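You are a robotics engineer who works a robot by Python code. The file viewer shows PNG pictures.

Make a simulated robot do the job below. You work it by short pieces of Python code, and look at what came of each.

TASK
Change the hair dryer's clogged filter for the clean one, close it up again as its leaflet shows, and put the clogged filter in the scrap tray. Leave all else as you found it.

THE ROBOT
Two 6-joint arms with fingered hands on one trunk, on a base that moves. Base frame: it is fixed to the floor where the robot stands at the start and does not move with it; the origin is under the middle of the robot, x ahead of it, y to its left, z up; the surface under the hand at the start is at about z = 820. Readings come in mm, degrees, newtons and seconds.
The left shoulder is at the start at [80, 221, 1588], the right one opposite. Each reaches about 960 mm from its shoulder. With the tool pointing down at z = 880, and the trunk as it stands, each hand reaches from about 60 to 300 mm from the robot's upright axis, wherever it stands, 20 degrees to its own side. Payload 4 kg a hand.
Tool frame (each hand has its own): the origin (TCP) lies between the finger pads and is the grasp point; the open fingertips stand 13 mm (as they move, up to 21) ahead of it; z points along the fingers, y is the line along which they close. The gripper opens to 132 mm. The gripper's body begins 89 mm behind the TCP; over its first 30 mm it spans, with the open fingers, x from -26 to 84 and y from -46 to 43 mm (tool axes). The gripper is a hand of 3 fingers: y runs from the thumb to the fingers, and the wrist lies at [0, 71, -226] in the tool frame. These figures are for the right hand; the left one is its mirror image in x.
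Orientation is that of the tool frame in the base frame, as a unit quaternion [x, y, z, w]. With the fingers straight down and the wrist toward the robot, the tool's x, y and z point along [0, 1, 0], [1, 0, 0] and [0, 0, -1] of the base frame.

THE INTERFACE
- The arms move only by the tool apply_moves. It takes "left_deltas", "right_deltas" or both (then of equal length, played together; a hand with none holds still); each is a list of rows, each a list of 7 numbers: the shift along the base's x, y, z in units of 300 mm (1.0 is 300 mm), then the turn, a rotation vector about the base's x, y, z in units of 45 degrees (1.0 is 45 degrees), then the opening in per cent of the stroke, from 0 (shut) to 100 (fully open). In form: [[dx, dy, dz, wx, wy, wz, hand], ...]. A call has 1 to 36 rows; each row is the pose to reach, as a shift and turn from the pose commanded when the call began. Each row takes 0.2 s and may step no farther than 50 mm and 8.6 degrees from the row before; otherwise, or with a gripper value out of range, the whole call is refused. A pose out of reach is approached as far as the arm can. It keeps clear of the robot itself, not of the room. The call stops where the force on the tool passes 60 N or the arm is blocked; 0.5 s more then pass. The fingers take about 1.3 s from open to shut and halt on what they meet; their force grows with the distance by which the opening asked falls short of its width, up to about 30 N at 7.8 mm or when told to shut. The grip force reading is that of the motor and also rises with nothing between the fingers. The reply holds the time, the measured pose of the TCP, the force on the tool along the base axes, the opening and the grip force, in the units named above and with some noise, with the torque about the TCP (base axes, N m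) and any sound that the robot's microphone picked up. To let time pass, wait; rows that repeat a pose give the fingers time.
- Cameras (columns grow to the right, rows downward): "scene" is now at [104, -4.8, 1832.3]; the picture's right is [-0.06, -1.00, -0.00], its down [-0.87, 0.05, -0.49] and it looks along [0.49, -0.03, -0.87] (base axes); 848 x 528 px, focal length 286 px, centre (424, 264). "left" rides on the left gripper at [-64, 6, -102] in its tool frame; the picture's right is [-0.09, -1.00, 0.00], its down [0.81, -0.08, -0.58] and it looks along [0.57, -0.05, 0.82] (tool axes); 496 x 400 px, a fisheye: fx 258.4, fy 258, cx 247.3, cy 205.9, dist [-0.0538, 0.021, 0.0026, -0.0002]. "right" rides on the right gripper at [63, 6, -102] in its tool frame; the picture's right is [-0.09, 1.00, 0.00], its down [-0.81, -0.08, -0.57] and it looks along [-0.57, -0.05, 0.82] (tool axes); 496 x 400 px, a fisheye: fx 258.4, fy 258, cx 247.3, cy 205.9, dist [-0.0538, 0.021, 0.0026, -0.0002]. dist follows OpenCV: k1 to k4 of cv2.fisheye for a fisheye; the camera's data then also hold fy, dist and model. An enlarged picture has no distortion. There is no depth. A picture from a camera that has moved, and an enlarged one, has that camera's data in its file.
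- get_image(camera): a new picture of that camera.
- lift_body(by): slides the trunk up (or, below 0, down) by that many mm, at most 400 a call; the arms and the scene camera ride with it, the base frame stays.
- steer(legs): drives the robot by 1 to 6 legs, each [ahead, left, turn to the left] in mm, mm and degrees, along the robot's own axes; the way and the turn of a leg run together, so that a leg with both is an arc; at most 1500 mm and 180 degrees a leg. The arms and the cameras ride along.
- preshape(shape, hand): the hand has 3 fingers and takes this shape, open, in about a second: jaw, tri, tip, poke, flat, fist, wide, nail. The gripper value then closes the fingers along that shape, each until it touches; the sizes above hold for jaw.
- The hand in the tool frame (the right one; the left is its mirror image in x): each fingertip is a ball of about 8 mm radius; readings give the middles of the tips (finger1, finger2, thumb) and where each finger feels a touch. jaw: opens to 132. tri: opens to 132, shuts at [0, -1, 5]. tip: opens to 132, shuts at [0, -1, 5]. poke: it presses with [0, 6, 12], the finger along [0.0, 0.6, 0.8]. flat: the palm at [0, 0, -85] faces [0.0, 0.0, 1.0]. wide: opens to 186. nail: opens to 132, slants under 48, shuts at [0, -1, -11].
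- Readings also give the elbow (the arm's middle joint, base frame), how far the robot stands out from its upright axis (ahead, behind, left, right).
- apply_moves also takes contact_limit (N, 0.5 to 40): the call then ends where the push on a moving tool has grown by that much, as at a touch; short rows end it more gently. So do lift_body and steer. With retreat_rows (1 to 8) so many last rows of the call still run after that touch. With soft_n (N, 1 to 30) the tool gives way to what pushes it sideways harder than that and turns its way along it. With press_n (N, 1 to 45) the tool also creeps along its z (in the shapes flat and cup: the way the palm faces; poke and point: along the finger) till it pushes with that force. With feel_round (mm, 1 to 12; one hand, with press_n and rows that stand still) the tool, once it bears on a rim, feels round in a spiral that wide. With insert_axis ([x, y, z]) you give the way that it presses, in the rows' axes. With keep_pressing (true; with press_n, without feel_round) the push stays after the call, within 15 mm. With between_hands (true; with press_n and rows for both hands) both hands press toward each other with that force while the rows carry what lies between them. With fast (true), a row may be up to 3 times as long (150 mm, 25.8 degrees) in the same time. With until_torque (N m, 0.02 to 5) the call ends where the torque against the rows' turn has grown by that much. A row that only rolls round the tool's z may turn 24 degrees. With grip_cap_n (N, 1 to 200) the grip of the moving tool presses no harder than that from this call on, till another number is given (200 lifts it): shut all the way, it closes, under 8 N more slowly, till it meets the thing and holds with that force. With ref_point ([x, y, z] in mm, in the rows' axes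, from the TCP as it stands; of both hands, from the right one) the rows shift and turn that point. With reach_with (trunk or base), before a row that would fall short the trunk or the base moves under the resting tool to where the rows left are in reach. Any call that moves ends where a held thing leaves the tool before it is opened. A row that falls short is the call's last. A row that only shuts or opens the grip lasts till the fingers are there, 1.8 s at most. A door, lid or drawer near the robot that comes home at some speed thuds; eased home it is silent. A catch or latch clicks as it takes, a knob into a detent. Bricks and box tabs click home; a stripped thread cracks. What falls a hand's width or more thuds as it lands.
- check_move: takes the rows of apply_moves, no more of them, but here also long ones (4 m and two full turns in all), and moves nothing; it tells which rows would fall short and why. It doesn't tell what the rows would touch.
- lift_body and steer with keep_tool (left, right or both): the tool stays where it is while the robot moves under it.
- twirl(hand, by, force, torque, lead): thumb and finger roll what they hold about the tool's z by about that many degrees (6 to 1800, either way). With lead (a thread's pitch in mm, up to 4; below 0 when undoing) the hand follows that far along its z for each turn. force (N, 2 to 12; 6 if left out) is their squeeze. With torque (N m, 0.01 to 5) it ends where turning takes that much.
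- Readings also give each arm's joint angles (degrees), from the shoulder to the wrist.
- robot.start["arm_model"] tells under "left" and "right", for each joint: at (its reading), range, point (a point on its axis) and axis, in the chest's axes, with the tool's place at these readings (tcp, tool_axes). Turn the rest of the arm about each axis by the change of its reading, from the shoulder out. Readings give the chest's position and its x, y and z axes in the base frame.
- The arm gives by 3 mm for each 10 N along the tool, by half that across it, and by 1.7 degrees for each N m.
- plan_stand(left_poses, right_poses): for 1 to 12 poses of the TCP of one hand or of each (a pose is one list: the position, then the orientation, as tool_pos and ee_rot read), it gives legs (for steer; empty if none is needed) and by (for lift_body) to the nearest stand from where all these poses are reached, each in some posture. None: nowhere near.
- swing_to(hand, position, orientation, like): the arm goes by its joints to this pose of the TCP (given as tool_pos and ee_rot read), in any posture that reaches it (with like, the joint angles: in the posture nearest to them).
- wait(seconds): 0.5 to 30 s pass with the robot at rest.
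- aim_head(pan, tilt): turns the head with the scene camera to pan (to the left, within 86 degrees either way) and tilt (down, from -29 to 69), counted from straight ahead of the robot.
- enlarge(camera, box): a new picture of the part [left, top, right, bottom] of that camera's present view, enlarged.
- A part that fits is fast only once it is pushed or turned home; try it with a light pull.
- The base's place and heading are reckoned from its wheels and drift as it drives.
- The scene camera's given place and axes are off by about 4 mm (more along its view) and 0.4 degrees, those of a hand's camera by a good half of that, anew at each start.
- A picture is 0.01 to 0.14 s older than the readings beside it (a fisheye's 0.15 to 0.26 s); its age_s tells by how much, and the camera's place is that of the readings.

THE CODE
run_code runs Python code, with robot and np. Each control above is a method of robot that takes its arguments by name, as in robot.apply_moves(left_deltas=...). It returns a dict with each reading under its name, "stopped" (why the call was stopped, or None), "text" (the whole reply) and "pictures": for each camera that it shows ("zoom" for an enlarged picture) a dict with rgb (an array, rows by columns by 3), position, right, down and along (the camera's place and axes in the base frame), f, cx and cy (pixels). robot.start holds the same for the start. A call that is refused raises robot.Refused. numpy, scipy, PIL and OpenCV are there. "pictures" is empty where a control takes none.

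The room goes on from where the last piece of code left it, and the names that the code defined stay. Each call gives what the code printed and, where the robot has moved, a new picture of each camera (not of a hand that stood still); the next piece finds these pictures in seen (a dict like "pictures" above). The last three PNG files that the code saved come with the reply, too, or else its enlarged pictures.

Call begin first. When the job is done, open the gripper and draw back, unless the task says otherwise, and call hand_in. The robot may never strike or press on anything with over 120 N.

Request:
begin()

```text
The code runs in /workdir/runs/start0.
time_s: 0.0
left_tool_pos: [662.2, 160.1, 1058.0]
left_ee_rot: [0.707, 0.707, 0.0, -0.001]
left_wrist_force: [-0.3, 0.2, -0.2]
left_torque: [0.0, 0.01, -0.01]
left_finger_gap: 132.1
left_finger_force: 0.1
left_shape: jaw
left_fingertips: [[-11.3, 74.2, 4.9], [12.1, 73.9, 4.8], [0.5, -75.1, 3.9]]
left_joint angles: [-5.4, 55.3, 0.0, 20.6, 3.8, -115.7, 5.7]
left_elbow: [413.4, 190.8, 1406.2]
right_tool_pos: [606.5, -313.0, 986.1]
right_ee_rot: [0.706, 0.708, 0.001, 0.0]
right_wrist_force: [0.5, -0.1, 0.1]
right_torque: [0.0, -0.01, -0.01]
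right_finger_gap: 132.0
right_finger_force: 0.1
right_shape: jaw
right_fingertips: [[12.7, 73.8, 4.9], [-12.2, 73.9, 5.2], [0.0, -75.3, 3.5]]
right_joint angles: [8.8, 40.8, 0.0, 36.1, -6.3, -116.1, -9.6]
right_elbow: [350.7, -263.8, 1328.7]
trunk travel left (down, up): [-840.0, 0.0]
robot x, y, heading: [0.1, -0.7, 0.3]
stands out: [792.0, 290.0, 298.0, 358.0]
chest position: [6.4, -0.6, 1587.8]
chest axes: [[1.0, 0.0, -0.0039], [0.0, 1.0, 0.0004], [0.0039, -0.0004, 1.0]]
head pan, tilt: [-3.4, 60.3]
at 0 s; pictures: scene, right, left
```

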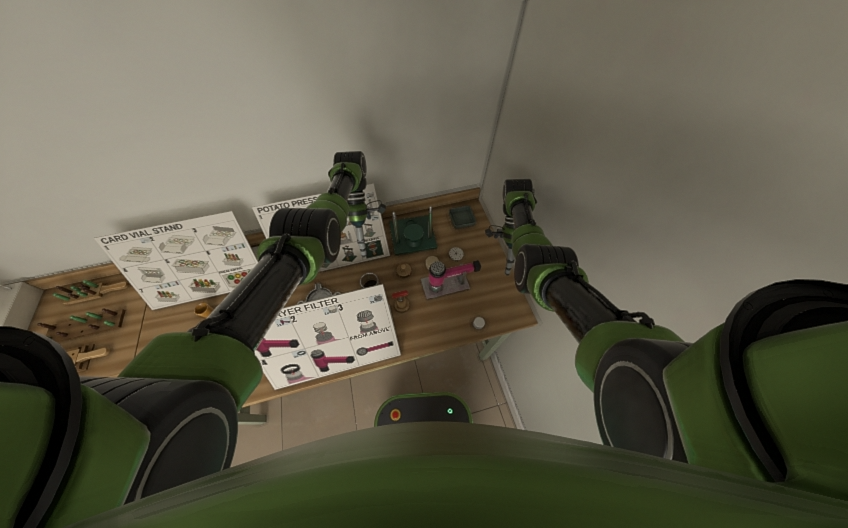

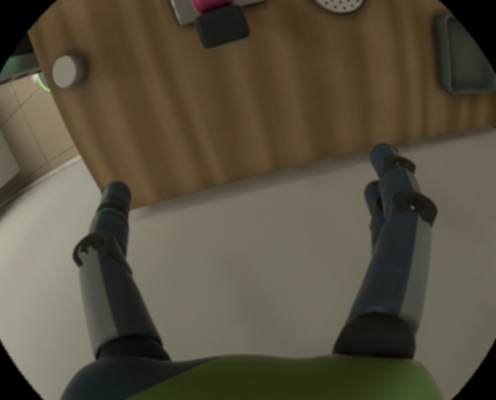

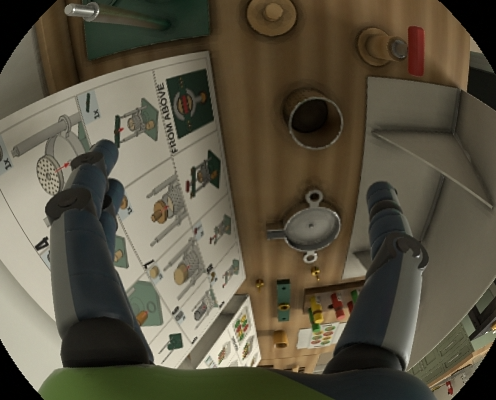

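```python
r=robot.enlarge(camera='scene', box=[250,270,410,400])
r=robot.enlarge(camera='scene', box=[380,195,520,345])
print(r['text'])
print(robot.start.keys())
print(robot.start['arm_model'])
```

```text
3.52 times; it has an f, cx and cy of its own
dict_keys(['stopped', 'text', 'time_s', 'left_tool_pos', 'left_ee_rot', 'left_wrist_force', 'left_torque', 'left_finger_gap', 'left_finger_force', 'left_shape', 'left_fingertips', 'left_joint angles', 'left_elbow', 'right_tool_pos', 'right_ee_rot', 'right_wrist_force', 'right_torque', 'right_finger_gap', 'right_finger_force', 'right_shape', 'right_fingertips', 'right_joint angles', 'right_elbow', 'trunk travel left (down, up)', 'robot x, y, heading', 'stands out', 'chest position', 'chest axes', 'head pan, tilt', 'pictures', 'arm_model'])
{'left': {'at': [-5.36, 55.34, 0.0, 20.65, 3.77, -115.68, 5.74], 'range': [[-107.0, 107.0], [-66.0, 124.0], [0.0, 0.0], [2.0, 147.0], [-164.0, 164.0], [-115.0, 115.0], [-172.0, 172.0]], 'point': [[73.4, 221.6, 103.9], [73.8, 221.5, 0.3], [166.2, 212.9, -63.3], [403.1, 190.6, -180.4], [499.9, 181.5, -243.4], [724.8, 160.4, -298.8], [680.2, 160.4, -352.7]], 'axis': [[-0.0039, 0.0004, 1.0], [-0.0934, -0.9956, 0.0001], [0.0, 0.0, 0.0], [-0.0934, -0.9956, 0.0001], [-0.9669, 0.0907, 0.2383], [-0.0776, -0.9949, 0.0639], [0.6379, -0.0003, 0.7701]], 'slides': [False, False, False, False, False, False, False], 'tcp': [655.6, 160.4, -524.8], 'tool_axes': [[0.0005, 1.0, -0.0001], [1.0, -0.0005, 0.0064], [0.0064, -0.0001, -1.0]]}, 'right': {'at': [8.8, 40.82, 0.0, 36.09, -6.27, -116.07, -9.57], 'range': [[-107.0, 107.0], [-66.0, 124.0], [0.0, 0.0], [2.0, 147.0], [-164.0, 164.0], [-115.0, 115.0], [-172.0, 172.0]], 'point': [[73.4, -220.1, 104.1], [73.8, -220.1, 0.5], [146.8, -231.4, -84.3], [345.4, -262.2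, -257.4], [442.5, -277.2, -318.8], [666.6, -311.9, -370.6], [622.1, -311.9, -424.6]], 'axis': [[0.0039, -0.0004, -1.0], [-0.153, -0.9882, -0.0002], [0.0, 0.0, 0.0], [-0.153, -0.9882, -0.0002], [0.9634, -0.1492, -0.2228], [-0.1281, -0.9861, 0.1063], [-0.6349, -0.0008, -0.7726]], 'slides': [False, False, False, False, False, False, False], 'tcp': [598.2, -312.1, -596.9], 'tool_axes': [[-0.0003, 1.0, -0.0008], [0.9999, 0.0003, 0.0102], [0.0102, -0.0008, -0.9999]]}}
at 0 s; pictures: 002_zoom.png, 003_zoom.png
```

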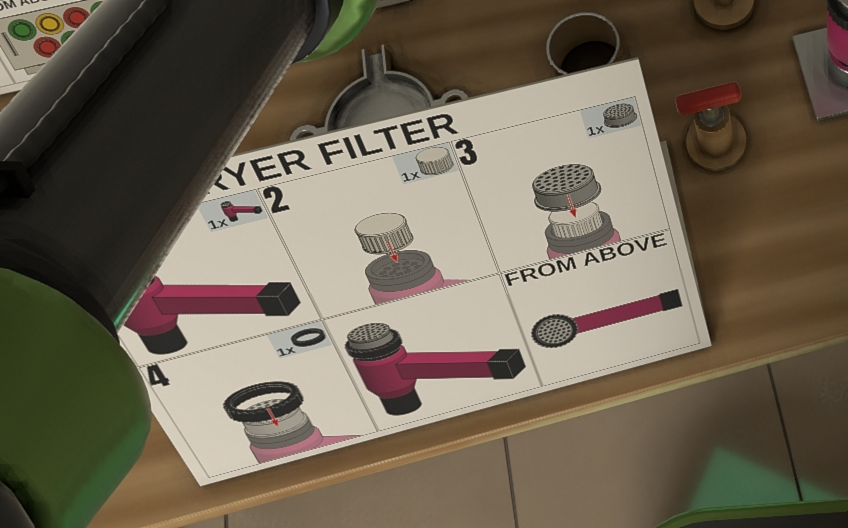

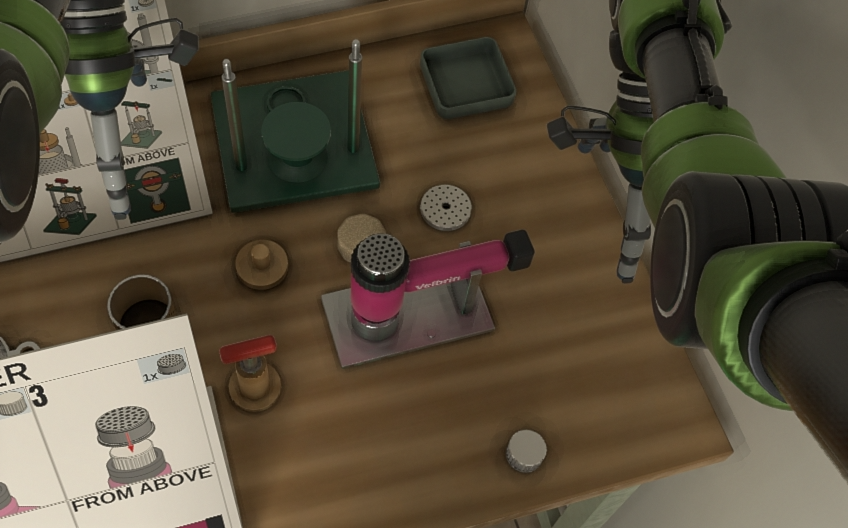

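```python
r1=robot.enlarge(camera='scene', box=[415,250,485,305])
r2=robot.enlarge(camera='scene', box=[265,325,365,395])
r3=robot.enlarge(camera='scene', box=[300,285,400,355])
for r in (r1,r2,r3):
    p=r['pictures']['zoom']; print({k:v for k,v in p.items() if k!='rgb'}, p['rgb'].shape)
print({k:v for k,v in robot.start['pictures']['right'].items() if k!='rgb'})
```

```text
{'position': array([ 104. ,   -4.8, 1832.3]), 'right': array([-5.920e-02, -9.982e-01, -2.000e-04]), 'down': array([-0.869 ,  0.0517, -0.4921]), 'along': array([ 0.4912, -0.029 , -0.8706]), 'f': 2741.6, 'cx': 174.4, 'cy': 134.4, 'age_s': 0.048} (528, 848, 3)
{'position': array([ 104. ,   -4.8, 1832.3]), 'right': array([-5.920e-02, -9.982e-01, -2.000e-04]), 'down': array([-0.869 ,  0.0517, -0.4921]), 'along': array([ 0.4912, -0.029 , -0.8706]), 'f': 2154.1, 'cx': 1246.2, 'cy': -460.1, 'age_s': 0.048} (528, 848, 3)
{'position': array([ 104. ,   -4.8, 1832.3]), 'right': array([-5.920e-02, -9.982e-01, -2.000e-04]), 'down': array([-0.869 ,  0.0517, -0.4921]), 'along': array([ 0.4912, -0.029 , -0.8706]), 'f': 2154.1, 'cx': 982.2, 'cy': -158.4, 'age_s': 0.048} (528, 848, 3)
{'position': array([ 612. , -249.8, 1086.6]), 'right': array([ 0.9958, -0.0918,  0.0023]), 'down': array([-0.0764, -0.8142,  0.5755]), 'along': array([-0.0509, -0.5733, -0.8178]), 'f': 258.4, 'cx': 247.3, 'cy': 205.9, 'fy': 258.0, 'dist': array([-0.0538,  0.021 ,  0.0026, -0.0002]), 'model': 'fisheye', 'age_s': 0.237}
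at 0 s; pictures: 004_zoom.png, 005_zoom.png, 006_zoom.png
```

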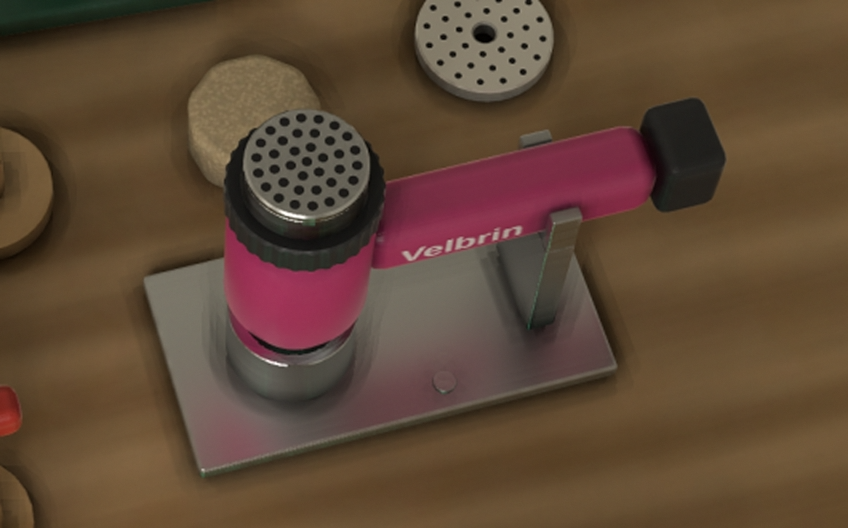

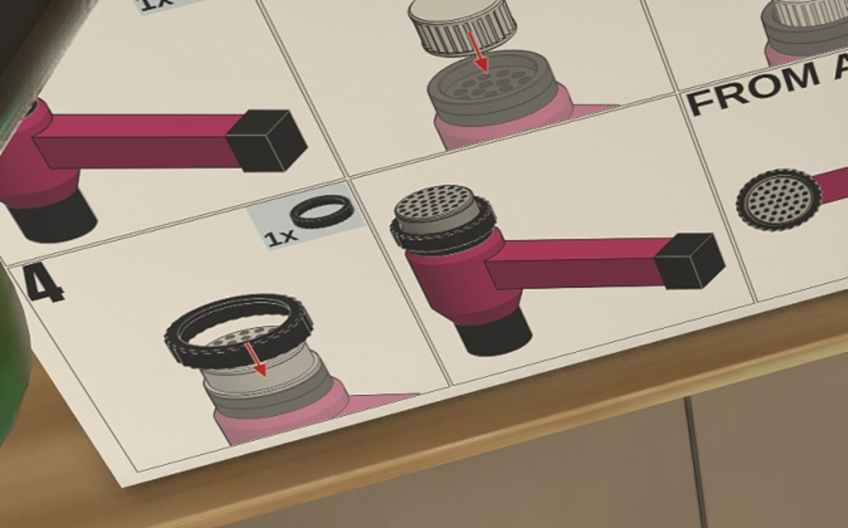

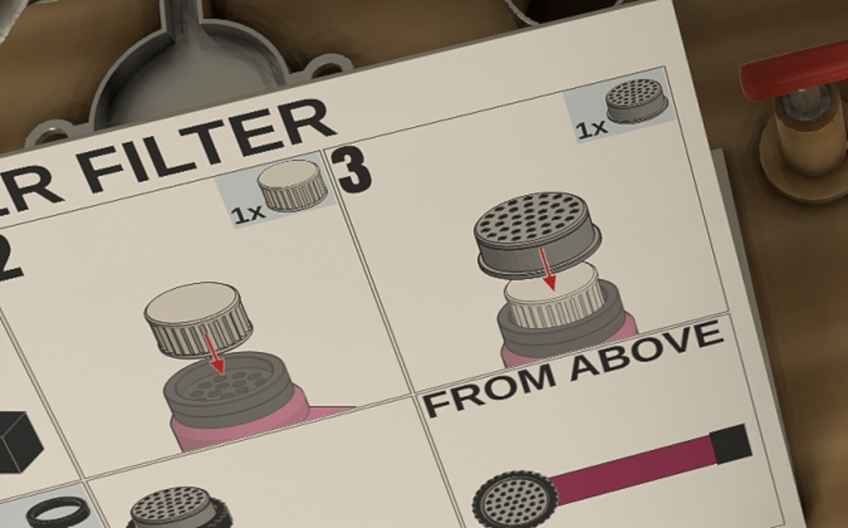

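```python
import cv2
from scipy.spatial.transform import Rotation as Rot
from PIL import Image, ImageDraw
def ray(p,u,v):
    if p.get('model')=='fisheye':
        K=np.array([[p['f'],0,p['cx']],[0,p['fy'],p['cy']],[0,0,1.]])
        x,y=cv2.fisheye.undistortPoints(np.array([[[u,v]]],float),K,np.array(p['dist'],float).reshape(4,1))[0,0]
    else:
        x=(u-p['cx'])/p['f']; y=(v-p['cy'])/p['f']
    d=np.array(p['along'])+x*np.array(p['right'])+y*np.array(p['down'])
    return np.array(p['position'],float), d/np.linalg.norm(d)
def onz(p,u,v,z):
    o,d=ray(p,u,v); return o+d*(z-o[2])/d[2]
def proj(p,P):
    P=np.atleast_2d(P)-np.array(p['position'])
    X=np.stack([P@np.array(p['right']),P@np.array(p['down']),P@np.array(p['along'])],1)
    if p.get('model')=='fisheye':
        K=np.array([[p['f'],0,p['cx']],[0,p['fy'],p['cy']],[0,0,1.]])
        return cv2.fisheye.projectPoints(X.reshape(-1,1,3),np.zeros(3),np.zeros(3),K,np.array(p['dist'],float).reshape(4,1))[0].reshape(-1,2)
    return np.stack([p['cx']+p['f']*X[:,0]/X[:,2],p['cy']+p['f']*X[:,1]/X[:,2]],1)
def tri(rays):
    A=np.zeros((3,3));b=np.zeros(3)
    for o,d in rays:
        M=np.eye(3)-np.outer(d,d);A+=M;b+=M@o
    P=np.linalg.solve(A,b)
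    return P,[float(np.linalg.norm(np.cross(P-o,d))) for o,d in rays]
S0=robot.start['pictures']['scene']; R0=robot.start['pictures']['right']; L0=robot.start['pictures']['left']
Z1=r1['pictures']['zoom']
np.set_printoptions(precision=1,suppress=True)
for n,uv in dict(tray=(462,216),clean=(479,323),bench_fr=(538,323),bench_br=(480,188),disc=(456,254),leaf_fr=(401,354),leaf_fl=(275,390)).items():
    print(n,onz(S0,*uv,820))
print('plate',[onz(Z1,*uv,824) for uv in [(146,278),(203,470),(615,366)]])
print('clean tri',tri([ray(S0,479,322.7),ray(R0,65,71)]))
print('disc',onz(R0,338,0,825))
print('plug end',tri([ray(Z1,680,128),ray(R0,222,22)]))
print('bench corner',tri([ray(S0,537.5,322.5),ray(R0,131,208)]))
for z in (900,920,940,960,980): print(z,onz(Z1,306,163,z))
print(onz(Z1,290,350,825))
```

```text
tray [ 912.6 -223.9  820. ]
clean [ 416.6 -224.   820. ]
bench_fr [ 403.9 -438.7  820. ]
bench_br [1076.8 -331.2  820. ]
disc [ 714.9 -174.   820. ]
leaf_fr [323.2  62.  820. ]
leaf_fl [233.1 474.2 820. ]
plate [array([606. , -22.7, 824. ]), array([520.2, -40.6, 824. ]), array([ 555.3, -209.3,  824. ])]
clean tri (array([ 412.1, -221.6,  837.4]), [1.2075187822608666, 1.2075187822608338])
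disc [ 707.5 -194.1  825. ]
plug end (array([ 601.3, -227.8,  932.8]), [2.9178919324551327, 2.91789193245509])
bench corner (array([ 414.5, -448.6,  788.4]), [2.154288861879885, 2.1542888618795386])
900 [614.2 -86.1 900. ]
920 [603.3 -84.4 920. ]
940 [592.4 -82.6 940. ]
960 [581.4 -80.9 960. ]
980 [570.5 -79.1 980. ]
[569.7 -79.  825. ]
at 0 s; pictures: none, as the robot has not moved
```

```python
from scipy.optimize import least_squares
AM=robot.start['arm_model']
def fk(side,q,full=False):
    m=AM[side]; Rm=np.eye(3); t=np.zeros(3); pts=[]
    for i in range(7):
        a=np.array(m['axis'][i],float); p=np.array(m['point'][i],float)
        pts.append(Rm@p+t)
        if np.linalg.norm(a)<0.5: continue
        Ri=Rot.from_rotvec(a/np.linalg.norm(a)*np.radians(q[i]-m['at'][i])).as_matrix()
        t=Rm@(p-Ri@p)+t; Rm=Rm@Ri
    P=Rm@np.array(m['tcp'])+t; Rt=Rm@np.array(m['tool_axes']).T
    return (P,Rt,np.array(pts)) if full else (P,Rt)
def Rdown(yaw=0):
    return Rot.from_euler('z',yaw,degrees=True).as_matrix()@np.array([[0,1,0],[1,0,0],[0,0,-1.]])
def ik(side,P,Rt,chest,q0=None):
    m=AM[side]; idx=[0,1,3,4,5,6]
    lo=np.array([m['range'][i][0] for i in idx])-1.5; hi=np.array([m['range'][i][1] for i in idx])+1.5
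    q0=np.array(m['at'] if q0 is None else q0,float)
    def f(x):
        q=np.zeros(7); q[idx]=x
        p,R=fk(side,q)
        return np.r_[(p+chest-P),300*Rot.from_matrix(R@Rt.T).as_rotvec()]
    s=least_squares(f,np.clip(q0[idx],lo+.01,hi-.01),bounds=(lo,hi),max_nfev=60)
    q=np.zeros(7); q[idx]=s.x
    return q,np.linalg.norm(s.fun)
for dz in (0,-150,-300,-400):
    ch=np.array([6.4,-0.6,1587.8+dz])
    print('dz',dz)
    for sgn in (1,-1):
        q=None
        for yaw in range(0,sgn*181,sgn*30):
            q,e=ik('right',np.array([570,-79,965.]),Rdown(yaw),ch,q)
            print('  ',yaw,q,round(e,1))
            if e>20: break
```

```text
dz 0
   0 [ -14.3   36.8    0.    38.7   10.1 -114.5   15.2] 0.0
   30 [ -17.9   37.     0.    38.4   -8.5 -114.7  -13. ] 0.0
   60 [ -21.2   32.5    0.    46.3  -25.3 -110.2  -41. ] 0.0
   90 [-23.5  25.8   0.   57.4 -36.6 -99.6 -67.5] 0.0
   120 [-24.2  18.8   0.   68.  -39.9 -84.  -92.6] 0.0
   150 [ -22.5   12.9    0.    76.4  -33.7  -66.6 -120.1] 0.0
   180 [ -18.8    9.4    0.    81.   -14.9  -53.1 -156.3] 0.0
   0 [ -14.3   36.8    0.    38.7   10.1 -114.5   15.2] 0.0
   -30 [ -11.    32.     0.    47.    26.6 -109.5   43.1] 0.0
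   -60 [ -8.8  25.3   0.   58.2  37.3 -98.4  69.5] 0.0
   -90 [ -8.3  18.3   0.   68.7  40.  -82.6  94.6] 0.0
   -120 [-10.1  12.6   0.   76.8  32.9 -65.2 122.6] 0.0
   -150 [-14.    9.3   0.   81.2  13.  -52.5 159.7] 0.0
   -180 [ -8.3   7.9   0.   80.7  10.5 -47.6 173.5] 85.8
dz -150
   0 [ -14.2   66.5    0.     0.5    9.8 -114.3   14.4] 69.4
   0 [ -14.2   66.5    0.     0.5    9.8 -114.3   14.4] 69.4
dz -300
   0 [ -15.2   76.1    0.     0.5   11.3 -116.5   19.1] 133.7
   0 [ -15.2   76.1    0.     0.5   11.3 -116.5   19.1] 133.7
dz -400
   0 [ -16.1   83.5    0.     0.5   12.8 -116.5   23.4] 182.6
   0 [ -16.1   83.5    0.     0.5   12.8 -116.5   23.4] 182.6
at 0 s; pictures: none, as the robot has not moved
```

```python
ST={'r':robot.start}
OPEN={'left':100,'right':100}
def upd(r):
    if 'right_tool_pos' in r: ST['r']=r
    return r
def pose(side='right'):
    r=ST['r']; return np.array(r[side+'_tool_pos'],float), Rot.from_quat(r[side+'_ee_rot']).as_matrix()
def yaw_of(R):
    M=R@Rdown(0).T
    return np.degrees(np.arctan2(M[1,0]-M[0,1],M[0,0]+M[1,1]))
def mkrows(dp,rv,g,step=35,astep=7,n=None,hold=0):
    dp=np.array(dp,float); rv=np.array(rv,float)
    if n is None: n=int(max(1,np.ceil(np.linalg.norm(dp)/step),np.ceil(np.linalg.norm(rv)/astep)))
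    rows=[list(dp*k/n/300)+list(rv*k/n/45)+[g] for k in range(1,n+1)]
    return rows+[rows[-1]]*hold
def show(r,side='right'):
    p,R=pose(side)
    print(side,'pos',p,'yaw %.1f'%yaw_of(R),'tilt %.1f'%np.degrees(np.arccos(np.clip(-R[2,2],-1,1))),'F',r[side+'_wrist_force'],'T',r[side+'_torque'],'gap',r[side+'_finger_gap'],'gf',r[side+'_finger_force'],'q',r[side+'_joint angles'],'stop',r['stopped'])
    extra=[l for l in r['text'].split('\n') if not (l.startswith('left_') or l.startswith('right_') or l.startswith(('time_s','trunk','robot x','stands','chest','head')))]
    if extra: print('   ',extra)
    for k in r:
        if k.startswith(side+'_') and k not in robot.start: print('   ',k,r[k])
def delta(P,R,side='right'):
    p,R0_=pose(side)
    dp=np.zeros(3) if P is None else np.array(P,float)-p
    rv=np.zeros(3) if R is None else np.degrees(Rot.from_matrix(R@R0_.T).as_rotvec())
    return dp,rv
def rel(dp=(0,0,0),rv=(0,0,0),g=None,side='right',step=35,astep=7,n=None,hold=0,quiet=False,**kw):
    if g is not None: OPEN[side]=g
    rows=mkrows(dp,rv,OPEN[side],step,astep,n,hold)
    r=upd(robot.apply_moves(**{side+'_deltas':[[float(x) for x in w] for w in rows]},**kw))
    if not quiet: show(r,side)
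    return r
def goto(P,R=None,g=None,side='right',**kw):
    dp,rv=delta(P,R,side); return rel(dp,rv,g,side,**kw)
def chk(P,R=None,side='right'):
    dp,rv=delta(P,R,side)
    rows=mkrows(dp,rv,OPEN[side])
    r=robot.check_move(**{side+'_deltas':[[float(x) for x in w] for w in rows]}); print(r['text']); return r
chk([606,-313,1070]); chk([570,-130,1070],Rdown(0)); chk([640,330,1100],None,'left')
for name,P in dict(A=[570,-79,965],Aup=[570,-79,1060],B=[412,-222,830],Bup=[412,-222,930],D=[470,-130,830],C=[912,-224,860]).items():
    for dz in (0,-100,-200,-300):
        ch=np.array([6.4,-0.6,1587.8+dz]); ok=[]
        for yaw in range(-180,181,30):
            q0=np.array([-14,20,0,65,-30*np.sign(yaw),-90,-yaw*0.8])
            q,e=ik('right',np.array(P,float),Rdown(yaw),ch,q0)
            if e<1: ok.append(yaw)
        print(name,dz,ok)
```

```text
right hand would fall short: row 1, 2, 3 (row 1: joint 5 at its end (1 is at the shoulder); short by 28.0 mm and 0.0 degrees; no clear posture reaches the last pose from here; it does with the base 600.0 mm ahead and 0.0 to the left; with reach_with the robot looks for a place from which the rows are in reach)
right fingertips at the last pose, as now bent (base frame): [[677.0, -300.0, 1066.0], [677.0, -324.0, 1066.0], [528.0, -312.0, 1067.0]]
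right hand would fall short: row 1, 2, 3, 4, 5, 6 (row 1: joint 5 at its end (1 is at the shoulder); short by 33.0 mm and 0.0 degrees; no clear posture reaches the last pose from here; it does with the base 424.0 mm ahead and -424.0 to the left; with reach_with the robot looks for a place from which the rows are in reach)
right fingertips at the last pose, as now bent (base frame): [[641.0, -118.0, 1066.0], [641.0, -142.0, 1066.0], [492.0, -129.0, 1067.0]]
left hand would fall short: row 1, 2, 3, 4, 5, 6 (row 1: joint 5 at its end (1 is at the shoulder); short by 20.0 mm and 0.0 degrees; no clear posture reaches the last pose from here; it does with the base 600.0 mm ahead and 0.0 to the left; with reach_with the robot looks for a place from which the rows are in reach)
left fingertips at the last pose, as now bent (base frame): [[712.0, 318.0, 1097.0], [712.0, 342.0, 1097.0], [563.0, 330.0, 1098.0]]
A 0 [-150, -120, -90, -60, -30, 0, 30, 60, 90, 120, 150, 180]
A -100 [-150, -120, -90, -60, 90, 120, 150, 180]
A -200 [-150, -120, -90, 120, 150, 180]
A -300 [-150, -120, 150, 180]
Aup 0 [-150, -120, -90, -60, 90, 120, 150, 180]
Aup -100 [-150, -120, -90, 120, 150, 180]
Aup -200 [-150, -120, 150, 180]
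Aup -300 [-150, -120, 180]
B 0 [-150, -120, -90, -60, -30, 0, 30, 60, 90, 120, 150]
B -100 [-150, -120, -90, -60, 60, 90, 120, 150]
B -200 [-150, -120, -90, 90, 120, 150]
B -300 [-150, -120, 120, 150]
Bup 0 [-150, -120, -90, -60, 60, 90, 120, 150]
Bup -100 [-150, -120, -90, 90, 120, 150]
Bup -200 [-150, -120, 120, 150]
Bup -300 [-150, 150]
D 0 [-150, -120, -90, -60, -30, 0, 30, 60, 90, 120, 150, 180]
D -100 [-150, -120, -90, -60, -30, 60, 90, 120, 150, 180]
D -200 [-150, -120, -90, -60, 90, 120, 150, 180]
D -300 [-150, -120, -90, 120, 150, 180]
C 0 []
C -100 []
C -200 []
C -300 []
at 0 s; pictures: scene
```

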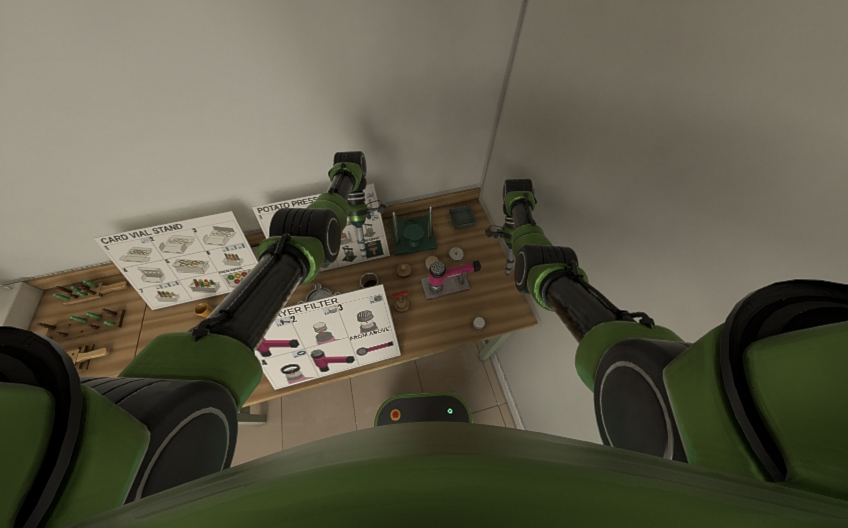

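```python
r=robot.enlarge(camera='scene', box=[440,290,580,440]); Zw=r['pictures']['zoom']
for uv in [(497,362),(510,395),(522,425)]: print(onz(S0,*uv,0))
for uv in [(527,0),(505,90),(482,185)]:
    o,d=ray(S0,*uv); print(np.degrees(np.arctan2(d[1],d[0])))
```

```text
[ 417.5 -474.4    0. ]
[ 229. -516.    0.]
[  73.7 -551.2    0. ]
-18.93609122183894
-18.895330979111232
-18.875668386598353
at 0 s; pictures: 011_zoom.png
```

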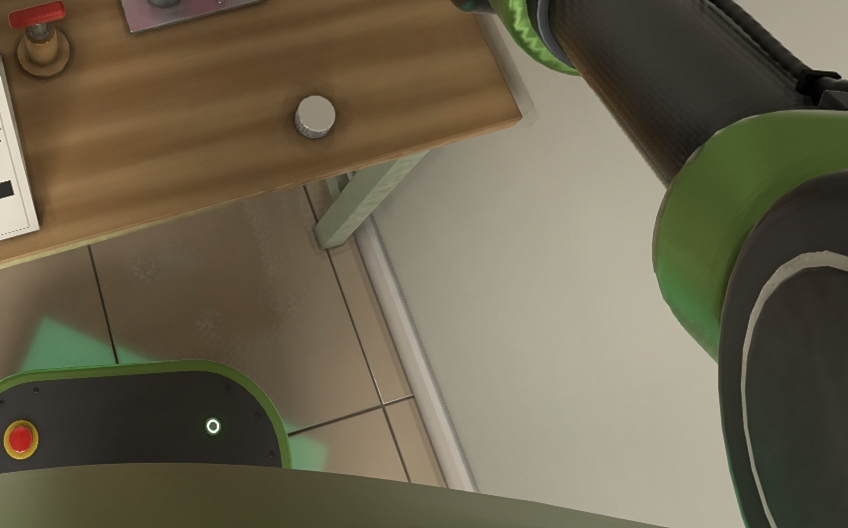

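```python
def wallgap(P): # distance from right wall
    P=np.atleast_2d(P); return (P[:,1]-(-565+0.215*P[:,0]))/np.hypot(1,.215)
def plan(P,R,side='right',q0=None,dch=(0,0,0)):
    ch=np.array(ST['r']['chest position'])+np.array(dch)
    q,e=ik(side,np.array(P,float),R,ch,ST['r'][side+'_joint angles'] if q0 is None else q0)
    p,Rt,pts=fk(side,q,True); pts=pts+ch
    print('q',q,'err %.1f'%e,'wall',wallgap(pts[[3,4,5,6]]),'wrist',pts[5]); return q
q=plan([520,-250,985],Rdown(-40)); q=plan([480,-170,1050],Rdown(-90),q0=q)
r=chk([520,-250,985],Rdown(-40))
```

```text
q [   7.8   19.5    0.    66.5   23.1 -116.5   38.3] err 33.4 wall [264.6 228.3 149.3 184.3] wrist [ 576.5 -288.3 1187.5]
q [   2.8    3.4    0.   102.6   41.5 -104.2   98.5] err 0.0 wall [303.7 273.9 216.2 260.2] wrist [ 480.2 -240.6 1275.6]
right hand would fall short: row 1, 2, 3, 4, 5, 6 (row 1: joint 5 at its end (1 is at the shoulder); short by 17.0 mm and 6.0 degrees; no clear posture reaches the last pose from here; it does with the base 0.0 mm ahead and -200.0 to the left; it does with the tool turned by [1.0, -15.0, 0.0] degrees about the base axes; with reach_with the robot looks for a place from which the rows are in reach)
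right fingertips at the last pose, as now bent (base frame): [[581.0, -288.0, 981.0], [566.0, -306.0, 981.0], [460.0, -201.0, 982.0]]
at 0 s; pictures: scene
```

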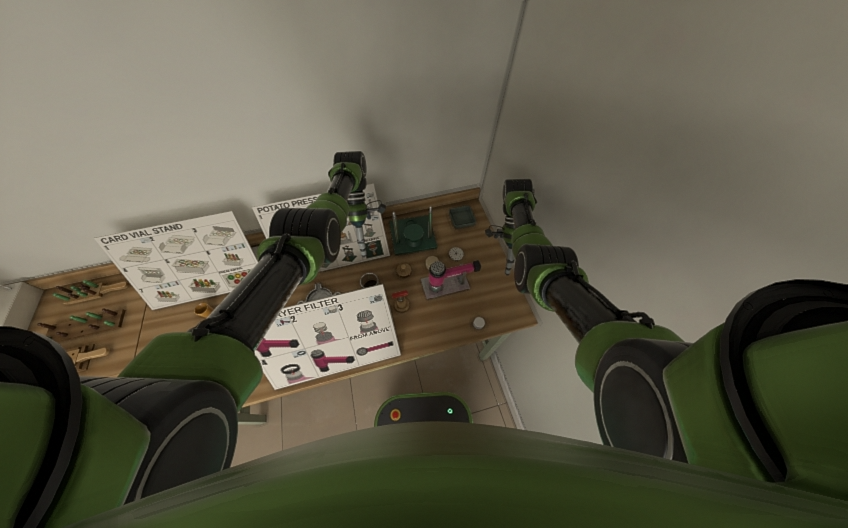

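```python
Ry=lambda a: Rot.from_euler('y',a,degrees=True).as_matrix()
Rx=lambda a: Rot.from_euler('x',a,degrees=True).as_matrix()
Ra=Ry(-22)@Rdown(0)
plan([610,-240,1060],Ra)
r=chk([610,-240,1060],Ra)
if 'short' not in r['text']:
    goto([610,-240,1060],Ra)
    r=chk([570,-150,1070],Rdown(-90))
```

```text
q [   2.2   19.9    0.    81.1   -0.7 -116.5   -2.5] err 22.6 wall [278.9 250.5 194.2 198. ] wrist [ 587.5 -240.1 1278.8]
right hand would fall short: row 1, 2, 3, 4 (row 1: joint 5 at its end (1 is at the shoulder); short by 26.0 mm and 5.0 degrees; no clear posture reaches the last pose from here; it does with the base -71.0 mm ahead and 71.0 to the left; it does with the tool turned by [10.0, -11.0, 4.0] degrees about the base axes; with reach_with the robot looks for a place from which the rows are in reach)
right fingertips at the last pose, as now bent (base frame): [[678.0, -228.0, 1084.0], [678.0, -252.0, 1084.0], [539.0, -239.0, 1029.0]]
at 0 s; pictures: scene
```

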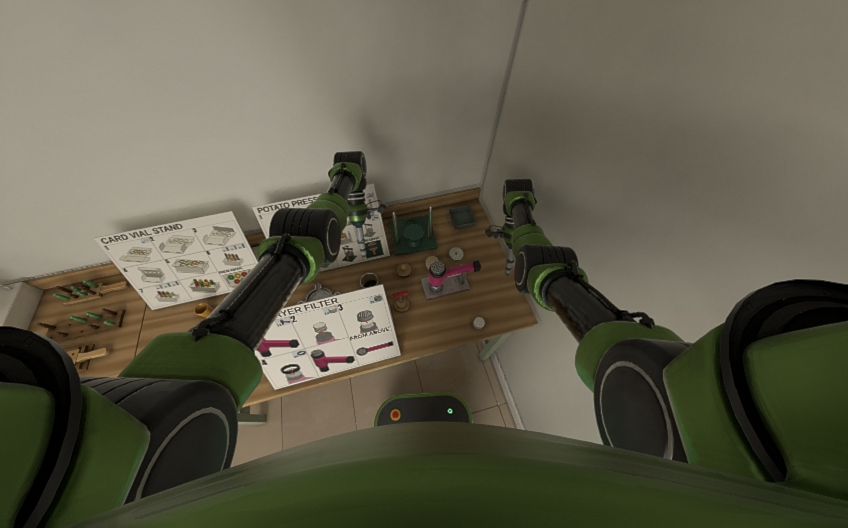

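```python
def jrows(P,R,side='right',q1=None,verbose=True,step=35,astep=7):
    ch=np.array(ST['r']['chest position']); q0=np.array(ST['r'][side+'_joint angles'],float)
    q1,e=ik(side,np.array(P,float),R,ch,q0 if q1 is None else q1)
    p0,R0_=pose(side); pf0,Rf0=fk(side,q0); pf1,Rf1=fk(side,q1)
    e0=p0-(pf0+ch); e1=np.array(P)-(pf1+ch)
    er0=Rot.from_matrix(R0_@Rf0.T).as_rotvec()
    for n in range(2,37):
        Ps=[];Rs=[];W=[]
        for k in range(n+1):
            s=k/n; p,Rt,pts=fk(side,q0+(q1-q0)*s,True)
            Ps.append(p+ch+e0*(1-s)+e1*s); Rs.append(Rot.from_rotvec(er0*(1-s)).as_matrix()@Rt); W.append(pts+ch)
        if max(np.linalg.norm(Ps[k+1]-Ps[k]) for k in range(n))<step and max(np.degrees(Rot.from_matrix(Rs[k+1]@Rs[k].T).magnitude()) for k in range(n))<astep: break
    rows=[[float(x) for x in np.r_[(Ps[k]-p0)/300,np.degrees(Rot.from_matrix(Rs[k]@R0_.T).as_rotvec())/45,OPEN[side]]] for k in range(1,n+1)]
    if verbose:
        print('q1',q1,'err %.1f'%e,'n',n)
        for k in range(0,n+1,max(1,n//6)):
            tips=np.array([Ps[k]+Rs[k]@np.array(t) for t in ([0,82,13],[0,-84,13])])
            print('  ',Ps[k],'tips',tips[0],tips[1],'wall',wallgap(tips).min().round(),wallgap(W[k][3:]).min().round())
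    return rows
rows=jrows([560,-170,1080],Rdown(-90),q1=[0,10,0,90,40,-100,95])
print(robot.check_move(right_deltas=rows)['text'])
```

```text
q1 [   2.4   16.2    0.    91.    41.6 -104.8   99.7] err 0.0 n 15
   [ 606.5 -313.   986.1] tips [ 688.5 -312.8  973.2] [ 522.5 -313.2  973. ] wall 102.0 105.0
   [ 622.8 -304.   988.9] tips [ 703.9 -321.4  984.9] [ 542.3 -287.9  966.8] wall 90.0 117.0
   [ 631.8 -293.1  995.9] tips [ 707.2 -327.7  999. ] [ 558.6 -261.   966.9] wall 83.0 128.0
   [ 633.2 -279.5 1005.9] tips [ 698.9 -329.7 1013.3] [ 570.7 -232.4  972.8] wall 83.0 141.0
   [ 627.5 -262.3 1018.1] tips [ 680.3 -325.8 1026.3] [ 577.9 -202.1  984.3] wall 91.0 153.0
   [ 615.3 -241.  1032.3] tips [ 653.3 -314.6 1037.6] [ 580.  -170.1 1001.2] wall 108.0 166.0
   [ 597.1 -215.4 1048.9] tips [ 619.7 -295.3 1048.2] [ 576.5 -137.  1023.5] wall 133.0 180.0
   [ 573.7 -185.9 1068.6] tips [ 580.9 -268.2 1060. ] [ 567.1 -103.  1051.2] wall 168.0 193.0
every row is in reach
right fingertips at the last pose, as now bent (base frame): [[569.0, -243.0, 1076.0], [545.0, -243.0, 1076.0], [557.0, -94.0, 1077.0]]
at 0 s; pictures: scene
```

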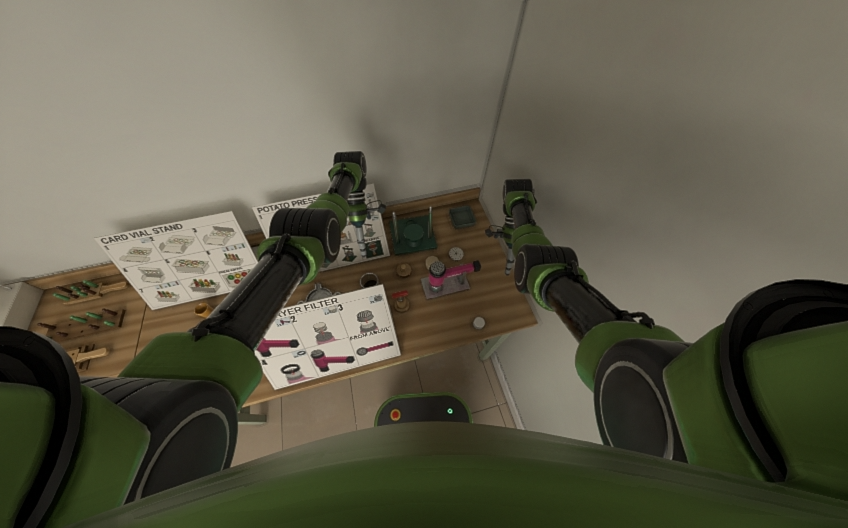

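```python
r=upd(robot.apply_moves(right_deltas=rows)); show(r)
```

```text
right pos [ 558.5 -170.1 1081.6] yaw -90.0 tilt 0.1 F [0.0, 0.0, 0.3] T [-0.01, -0.01, -0.02] gap 132.0 gf 0.0 q [2.2, 15.8, 0.0, 92.7, 41.7, -105.4, 100.4] stop None
    ["right joints allow a turn about the tool's z of: [70.0, -10.0]"]
at 4 s; pictures: scene, right
```

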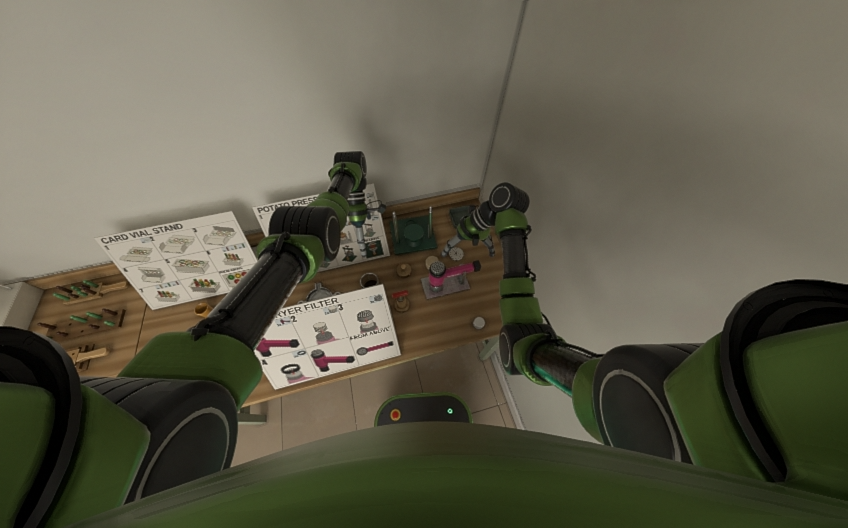

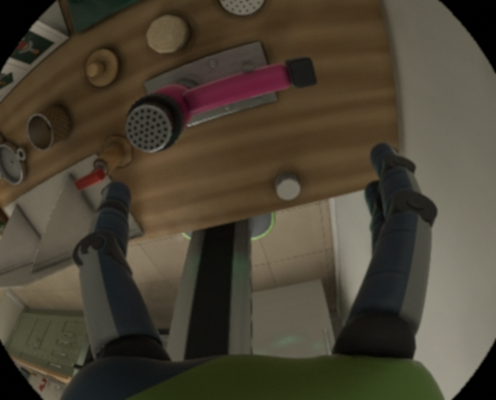

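```python
RV1=seen['right']; S1=seen['scene']
zr=robot.enlarge(camera='right', box=[110,70,210,170])['pictures']['zoom']
zs=robot.enlarge(camera='scene', box=[418,255,458,295])['pictures']['zoom']
for p in (zr,zs): print({k:v for k,v in p.items() if k!='rgb'}, p['rgb'].shape)
print(tri([ray(Z1,306,163),ray(RV1,149,128)]))
print(tri([ray(S0,479,322.3),ray(RV1,288.5,188.5)]))
```

```text
{'position': array([ 623.1, -176.4, 1183.1]), 'right': array([-0.1, -1. ,  0. ]), 'down': array([-0.8,  0.1,  0.6]), 'along': array([-0.6,  0.1, -0.8]), 'f': 923.4, 'cx': 631.4, 'cy': 626.1, 'age_s': 0.228} (496, 496, 3)
{'position': array([ 103.1,   -4.4, 1832.3]), 'right': array([-0.1, -1. ,  0. ]), 'down': array([-0.9,  0.1, -0.5]), 'along': array([ 0.5, -0. , -0.9]), 'f': 3769.7, 'cx': 239.2, 'cy': 118.8, 'age_s': 0.039} (528, 848, 3)
(array([570.4, -82.1, 976. ]), [3.3487639698736062, 3.3487639698736404])
(array([ 411.8, -220.3,  843.7]), [0.9964104803041581, 0.9964104803040813])
at 4 s; pictures: 020_zoom.png, 021_zoom.png
```

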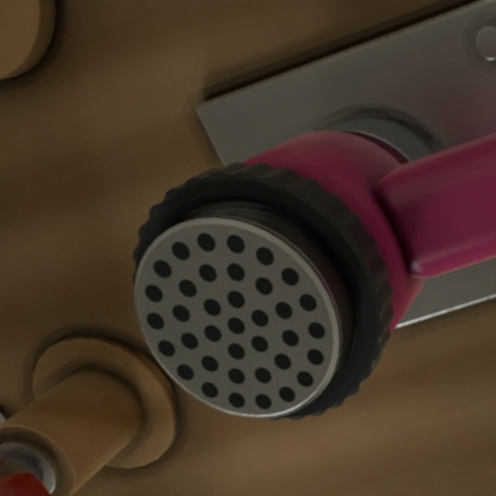

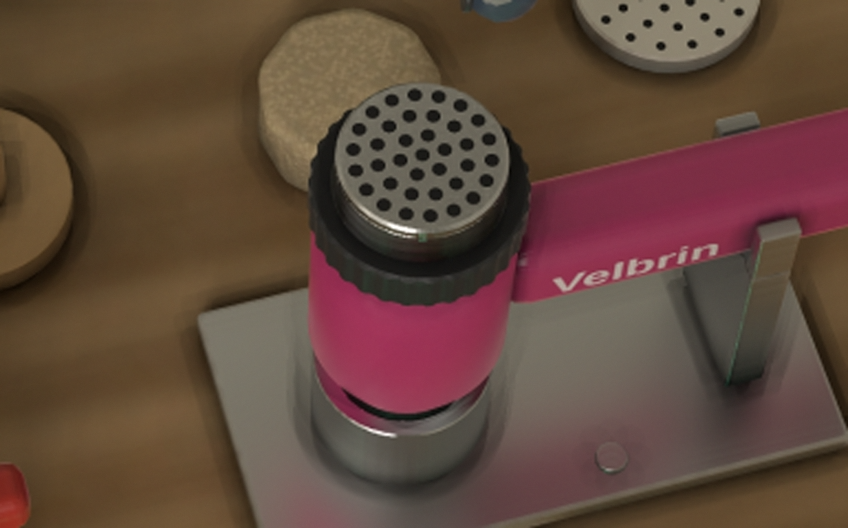

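```python
VIEWS=[dict(p=zr,pose=pose(),uv=(236,326))]
def look(P,half=35,cam='right'):
    p=robot.get_image(camera=cam); upd(p); p=p['pictures'][cam]
    u,v=proj(p,P)[0]; H,W=p['rgb'].shape[:2]
    u=np.clip(u,half,W-half); v=np.clip(v,half,H-half)
    z=robot.enlarge(camera=cam,box=[int(u-half),int(v-half),int(u+half),int(v+half)])['pictures']['zoom']
    return z
TOP=np.array([570.4,-82.1,976.])
r=chk([560,-85,1040],Rdown(-90))
goto([560,-85,1040],Rdown(-90))
z=look(TOP,65); VIEWS.append(dict(p=z,pose=pose())); print(proj(z,TOP))
goto([640,-85,1020],Rdown(-90))
z=look(TOP-[0,0,20],65); VIEWS.append(dict(p=z,pose=pose())); print(proj(z,TOP))
```

```text
every row is in reach
right fingertips at the last pose, as now bent (base frame): [[570.0, -158.0, 1035.0], [546.0, -158.0, 1035.0], [559.0, -9.0, 1035.0]]
right pos [ 559.   -83.8 1040.5] yaw -90.0 tilt 0.2 F [0.1, 0.1, 0.0] T [-0.04, 0.0, 0.02] gap 132.0 gf 0.1 q [-8.0, 15.3, 0.0, 86.3, 39.5, -93.7, 103.4] stop None
    ["right joints allow a turn about the tool's z of: [60.0, -40.0]"]
[[252.4 279.8]]
right pos [ 639.8  -84.8 1018.1] yaw -90.0 tilt 0.2 F [0.3, 0.5, 0.1] T [0.01, 0.02, 0.02] gap 132.0 gf 0.0 q [-6.7, 29.4, 0.0, 61.6, 39.6, -86.3, 95.6] stop None
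    ["right joints allow a turn about the tool's z of: [70.0, -70.0]"]
[[251.  302.2]]
at 7 s; pictures: scene, right, 025_zoom.png, 028_zoom.png
```

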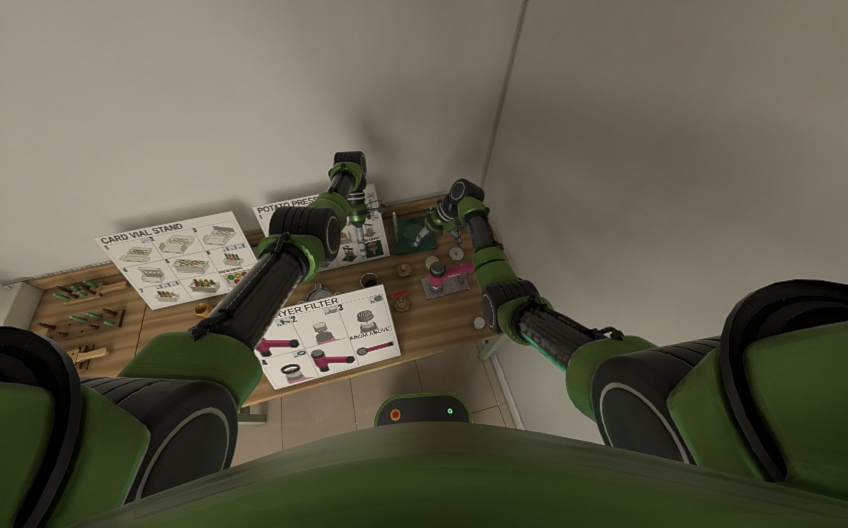

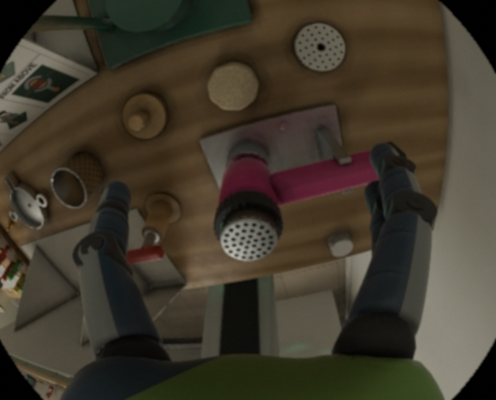

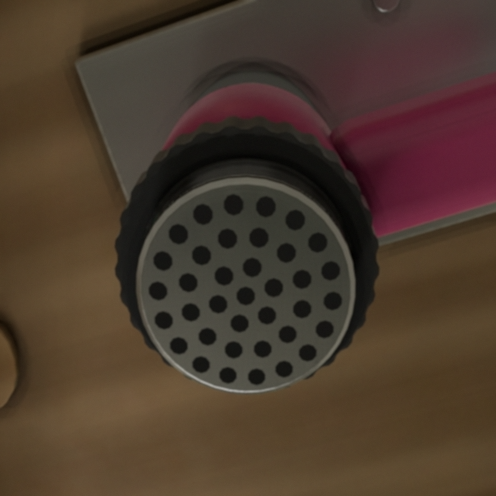

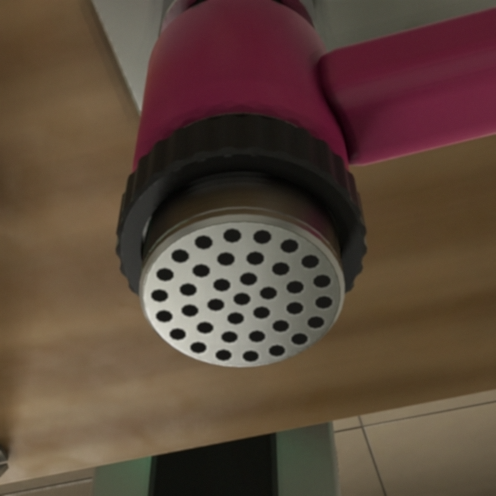

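```python
VIEWS[1]['uv']=(246,296); VIEWS[2]['uv']=(242,299)
r=chk([570,-85,1030],Rdown(-145))
if 'short' not in r['text']:
    goto([570,-85,1030],Rdown(-145))
    z=look(TOP,65); VIEWS.append(dict(p=z,pose=pose())); print(proj(z,TOP))
r=chk([575,-80,1020],Rdown(-55))
if 'short' not in r['text']:
    goto([575,-80,1020],Rdown(-55))
    z=look(TOP,65); VIEWS.append(dict(p=z,pose=pose())); print(proj(z,TOP))
```

```text
every row is in reach
right fingertips at the last pose, as now bent (base frame): [[516.0, -138.0, 1026.0], [502.0, -118.0, 1026.0], [631.0, -43.0, 1027.0]]
right pos [ 570.1  -83.9 1031. ] yaw -145.0 tilt 0.4 F [-0.1, -0.1, -0.6] T [-0.02, -0.02, 0.01] gap 132.0 gf 0.0 q [-12.6, 9.0, 0.0, 93.1, 15.5, -64.7, 155.8] stop None
    ["right joints allow a turn about the tool's z of: [10.0, -100.0]"]
[[252.2 272.3]]
every row is in reach
right fingertips at the last pose, as now bent (base frame): [[627.0, -136.0, 1015.0], [607.0, -149.0, 1015.0], [532.0, -20.0, 1016.0]]
right pos [ 574.7  -80.6 1019.5] yaw -55.0 tilt 0.2 F [0.0, 0.2, 0.2] T [0.0, 0.03, 0.0] gap 132.0 gf 0.0 q [-8.8, 25.0, 0.0, 68.6, 37.6, -109.0, 71.4] stop None
    ["right joints allow a turn about the tool's z of: [100.0, -10.0]"]
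[[250.3 266.4]]
at 13 s; pictures: scene, right, 033_zoom.png, 037_zoom.png
```

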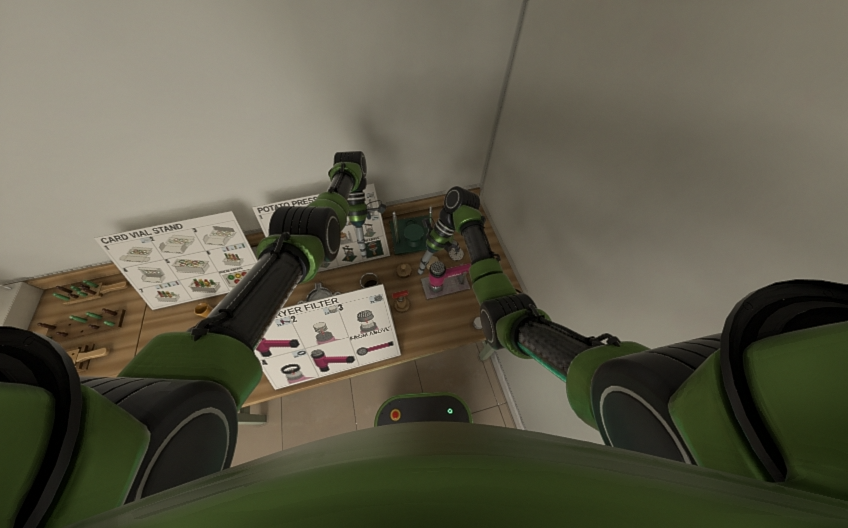

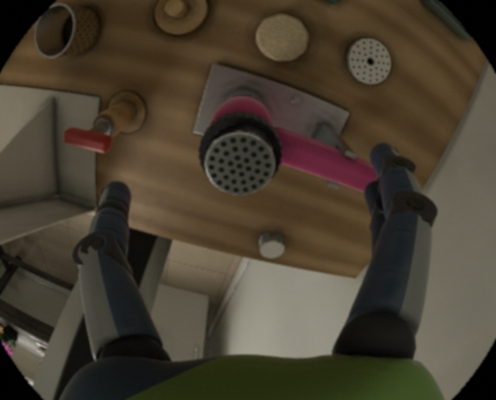

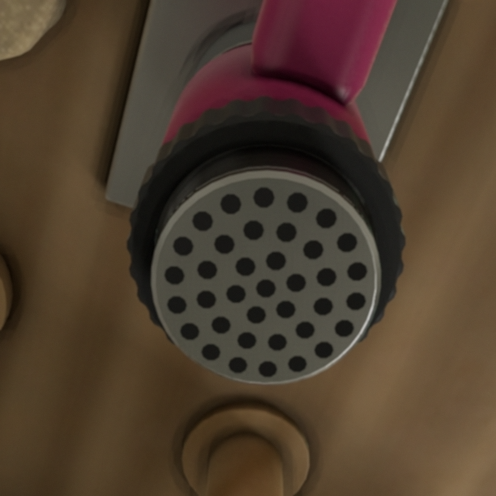

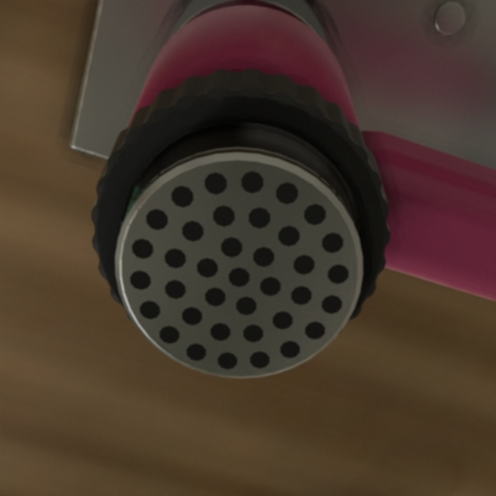

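```python
VIEWS[3]['uv']=(266,288.5); VIEWS[4]['uv']=(239,277)
def camfix(p,c):
    # c: 3 shift in camera axes (mm), 3 rotation in camera axes (deg)
    M=np.stack([p['right'],p['down'],p['along']],1)
    M2=M@Rot.from_rotvec(np.radians(c[3:6])).as_matrix()
    q=dict(p); q['position']=np.array(p['position'])+M@c[:3]; q['right'],q['down'],q['along']=M2.T
    return q
P,e=tri([ray(v['p'],*v['uv']) for v in VIEWS]); print(P,np.round(e,2))
def res(x):
    out=[]
    for v in VIEWS:
        o,d=ray(camfix(v['p'],x[3:]),*v['uv']); out+=list(np.cross(x[:3]-o,d)/0.5)
    return np.r_[out,x[3:6]/np.array([1.5,1.5,2.5]),x[6:9]/0.2]
s=least_squares(res,np.r_[P,np.zeros(6)]); print(np.round(s.x,2), np.round(s.fun[:15]*.5,2))
print(np.sqrt(np.diag(np.linalg.inv(s.jac.T@s.jac))))
TOP=s.x[:3].copy(); CAL=s.x[3:].copy()
def circ(c,r,z=None,n=72):
    a=np.linspace(0,2*np.pi,n); return np.stack([c[0]+r*np.cos(a),c[1]+r*np.sin(a),np.full(n,c[2] if z is None else z)],1)
def overlay(p,curves,name,scale=2,gamma=0.6,cal=None):
    pp=camfix(p,CAL if cal is None else cal)
    im=(255*(p['rgb']/255.)**gamma).astype(np.uint8)
    im=Image.fromarray(im).resize((im.shape[1]*scale,im.shape[0]*scale),Image.BICUBIC); d=ImageDraw.Draw(im)
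    cols=['red','lime','cyan','yellow','magenta','orange','white']
    for i,c in enumerate(curves):
        for u,v in proj(pp,c):
            u=(u+.5)*scale;v=(v+.5)*scale; d.ellipse([u-1,v-1,u+1,v+1],fill=cols[i%7])
    im.save(name)
cs=[circ(TOP,22.5),circ(TOP,29.2,TOP[2]-15.7),circ(TOP,29.2,TOP[2]-28)]
overlay(VIEWS[2]['p'],cs,'o1.png'); overlay(VIEWS[0]['p'],cs,'o2.png')
```

```text
[566.3 -80.5 972.4] [0.6 0.4 1.4 1.4 1.6]
[567.4 -80.  971.7  -0.7  -1.3  -2.3  -0.1   0.1  -0.1] [ 0.1 -0.4 -0.2  0.3 -0.1 -0.1  0.3 -0.7 -0.3  0.1  0.6  0.2 -0.9  0.6
  0.3]
[0.5 0.5 2.2 0.7 1.2 1.8 0.2 0.2 0.2]
at 13 s; pictures: o1.png, o2.png
```

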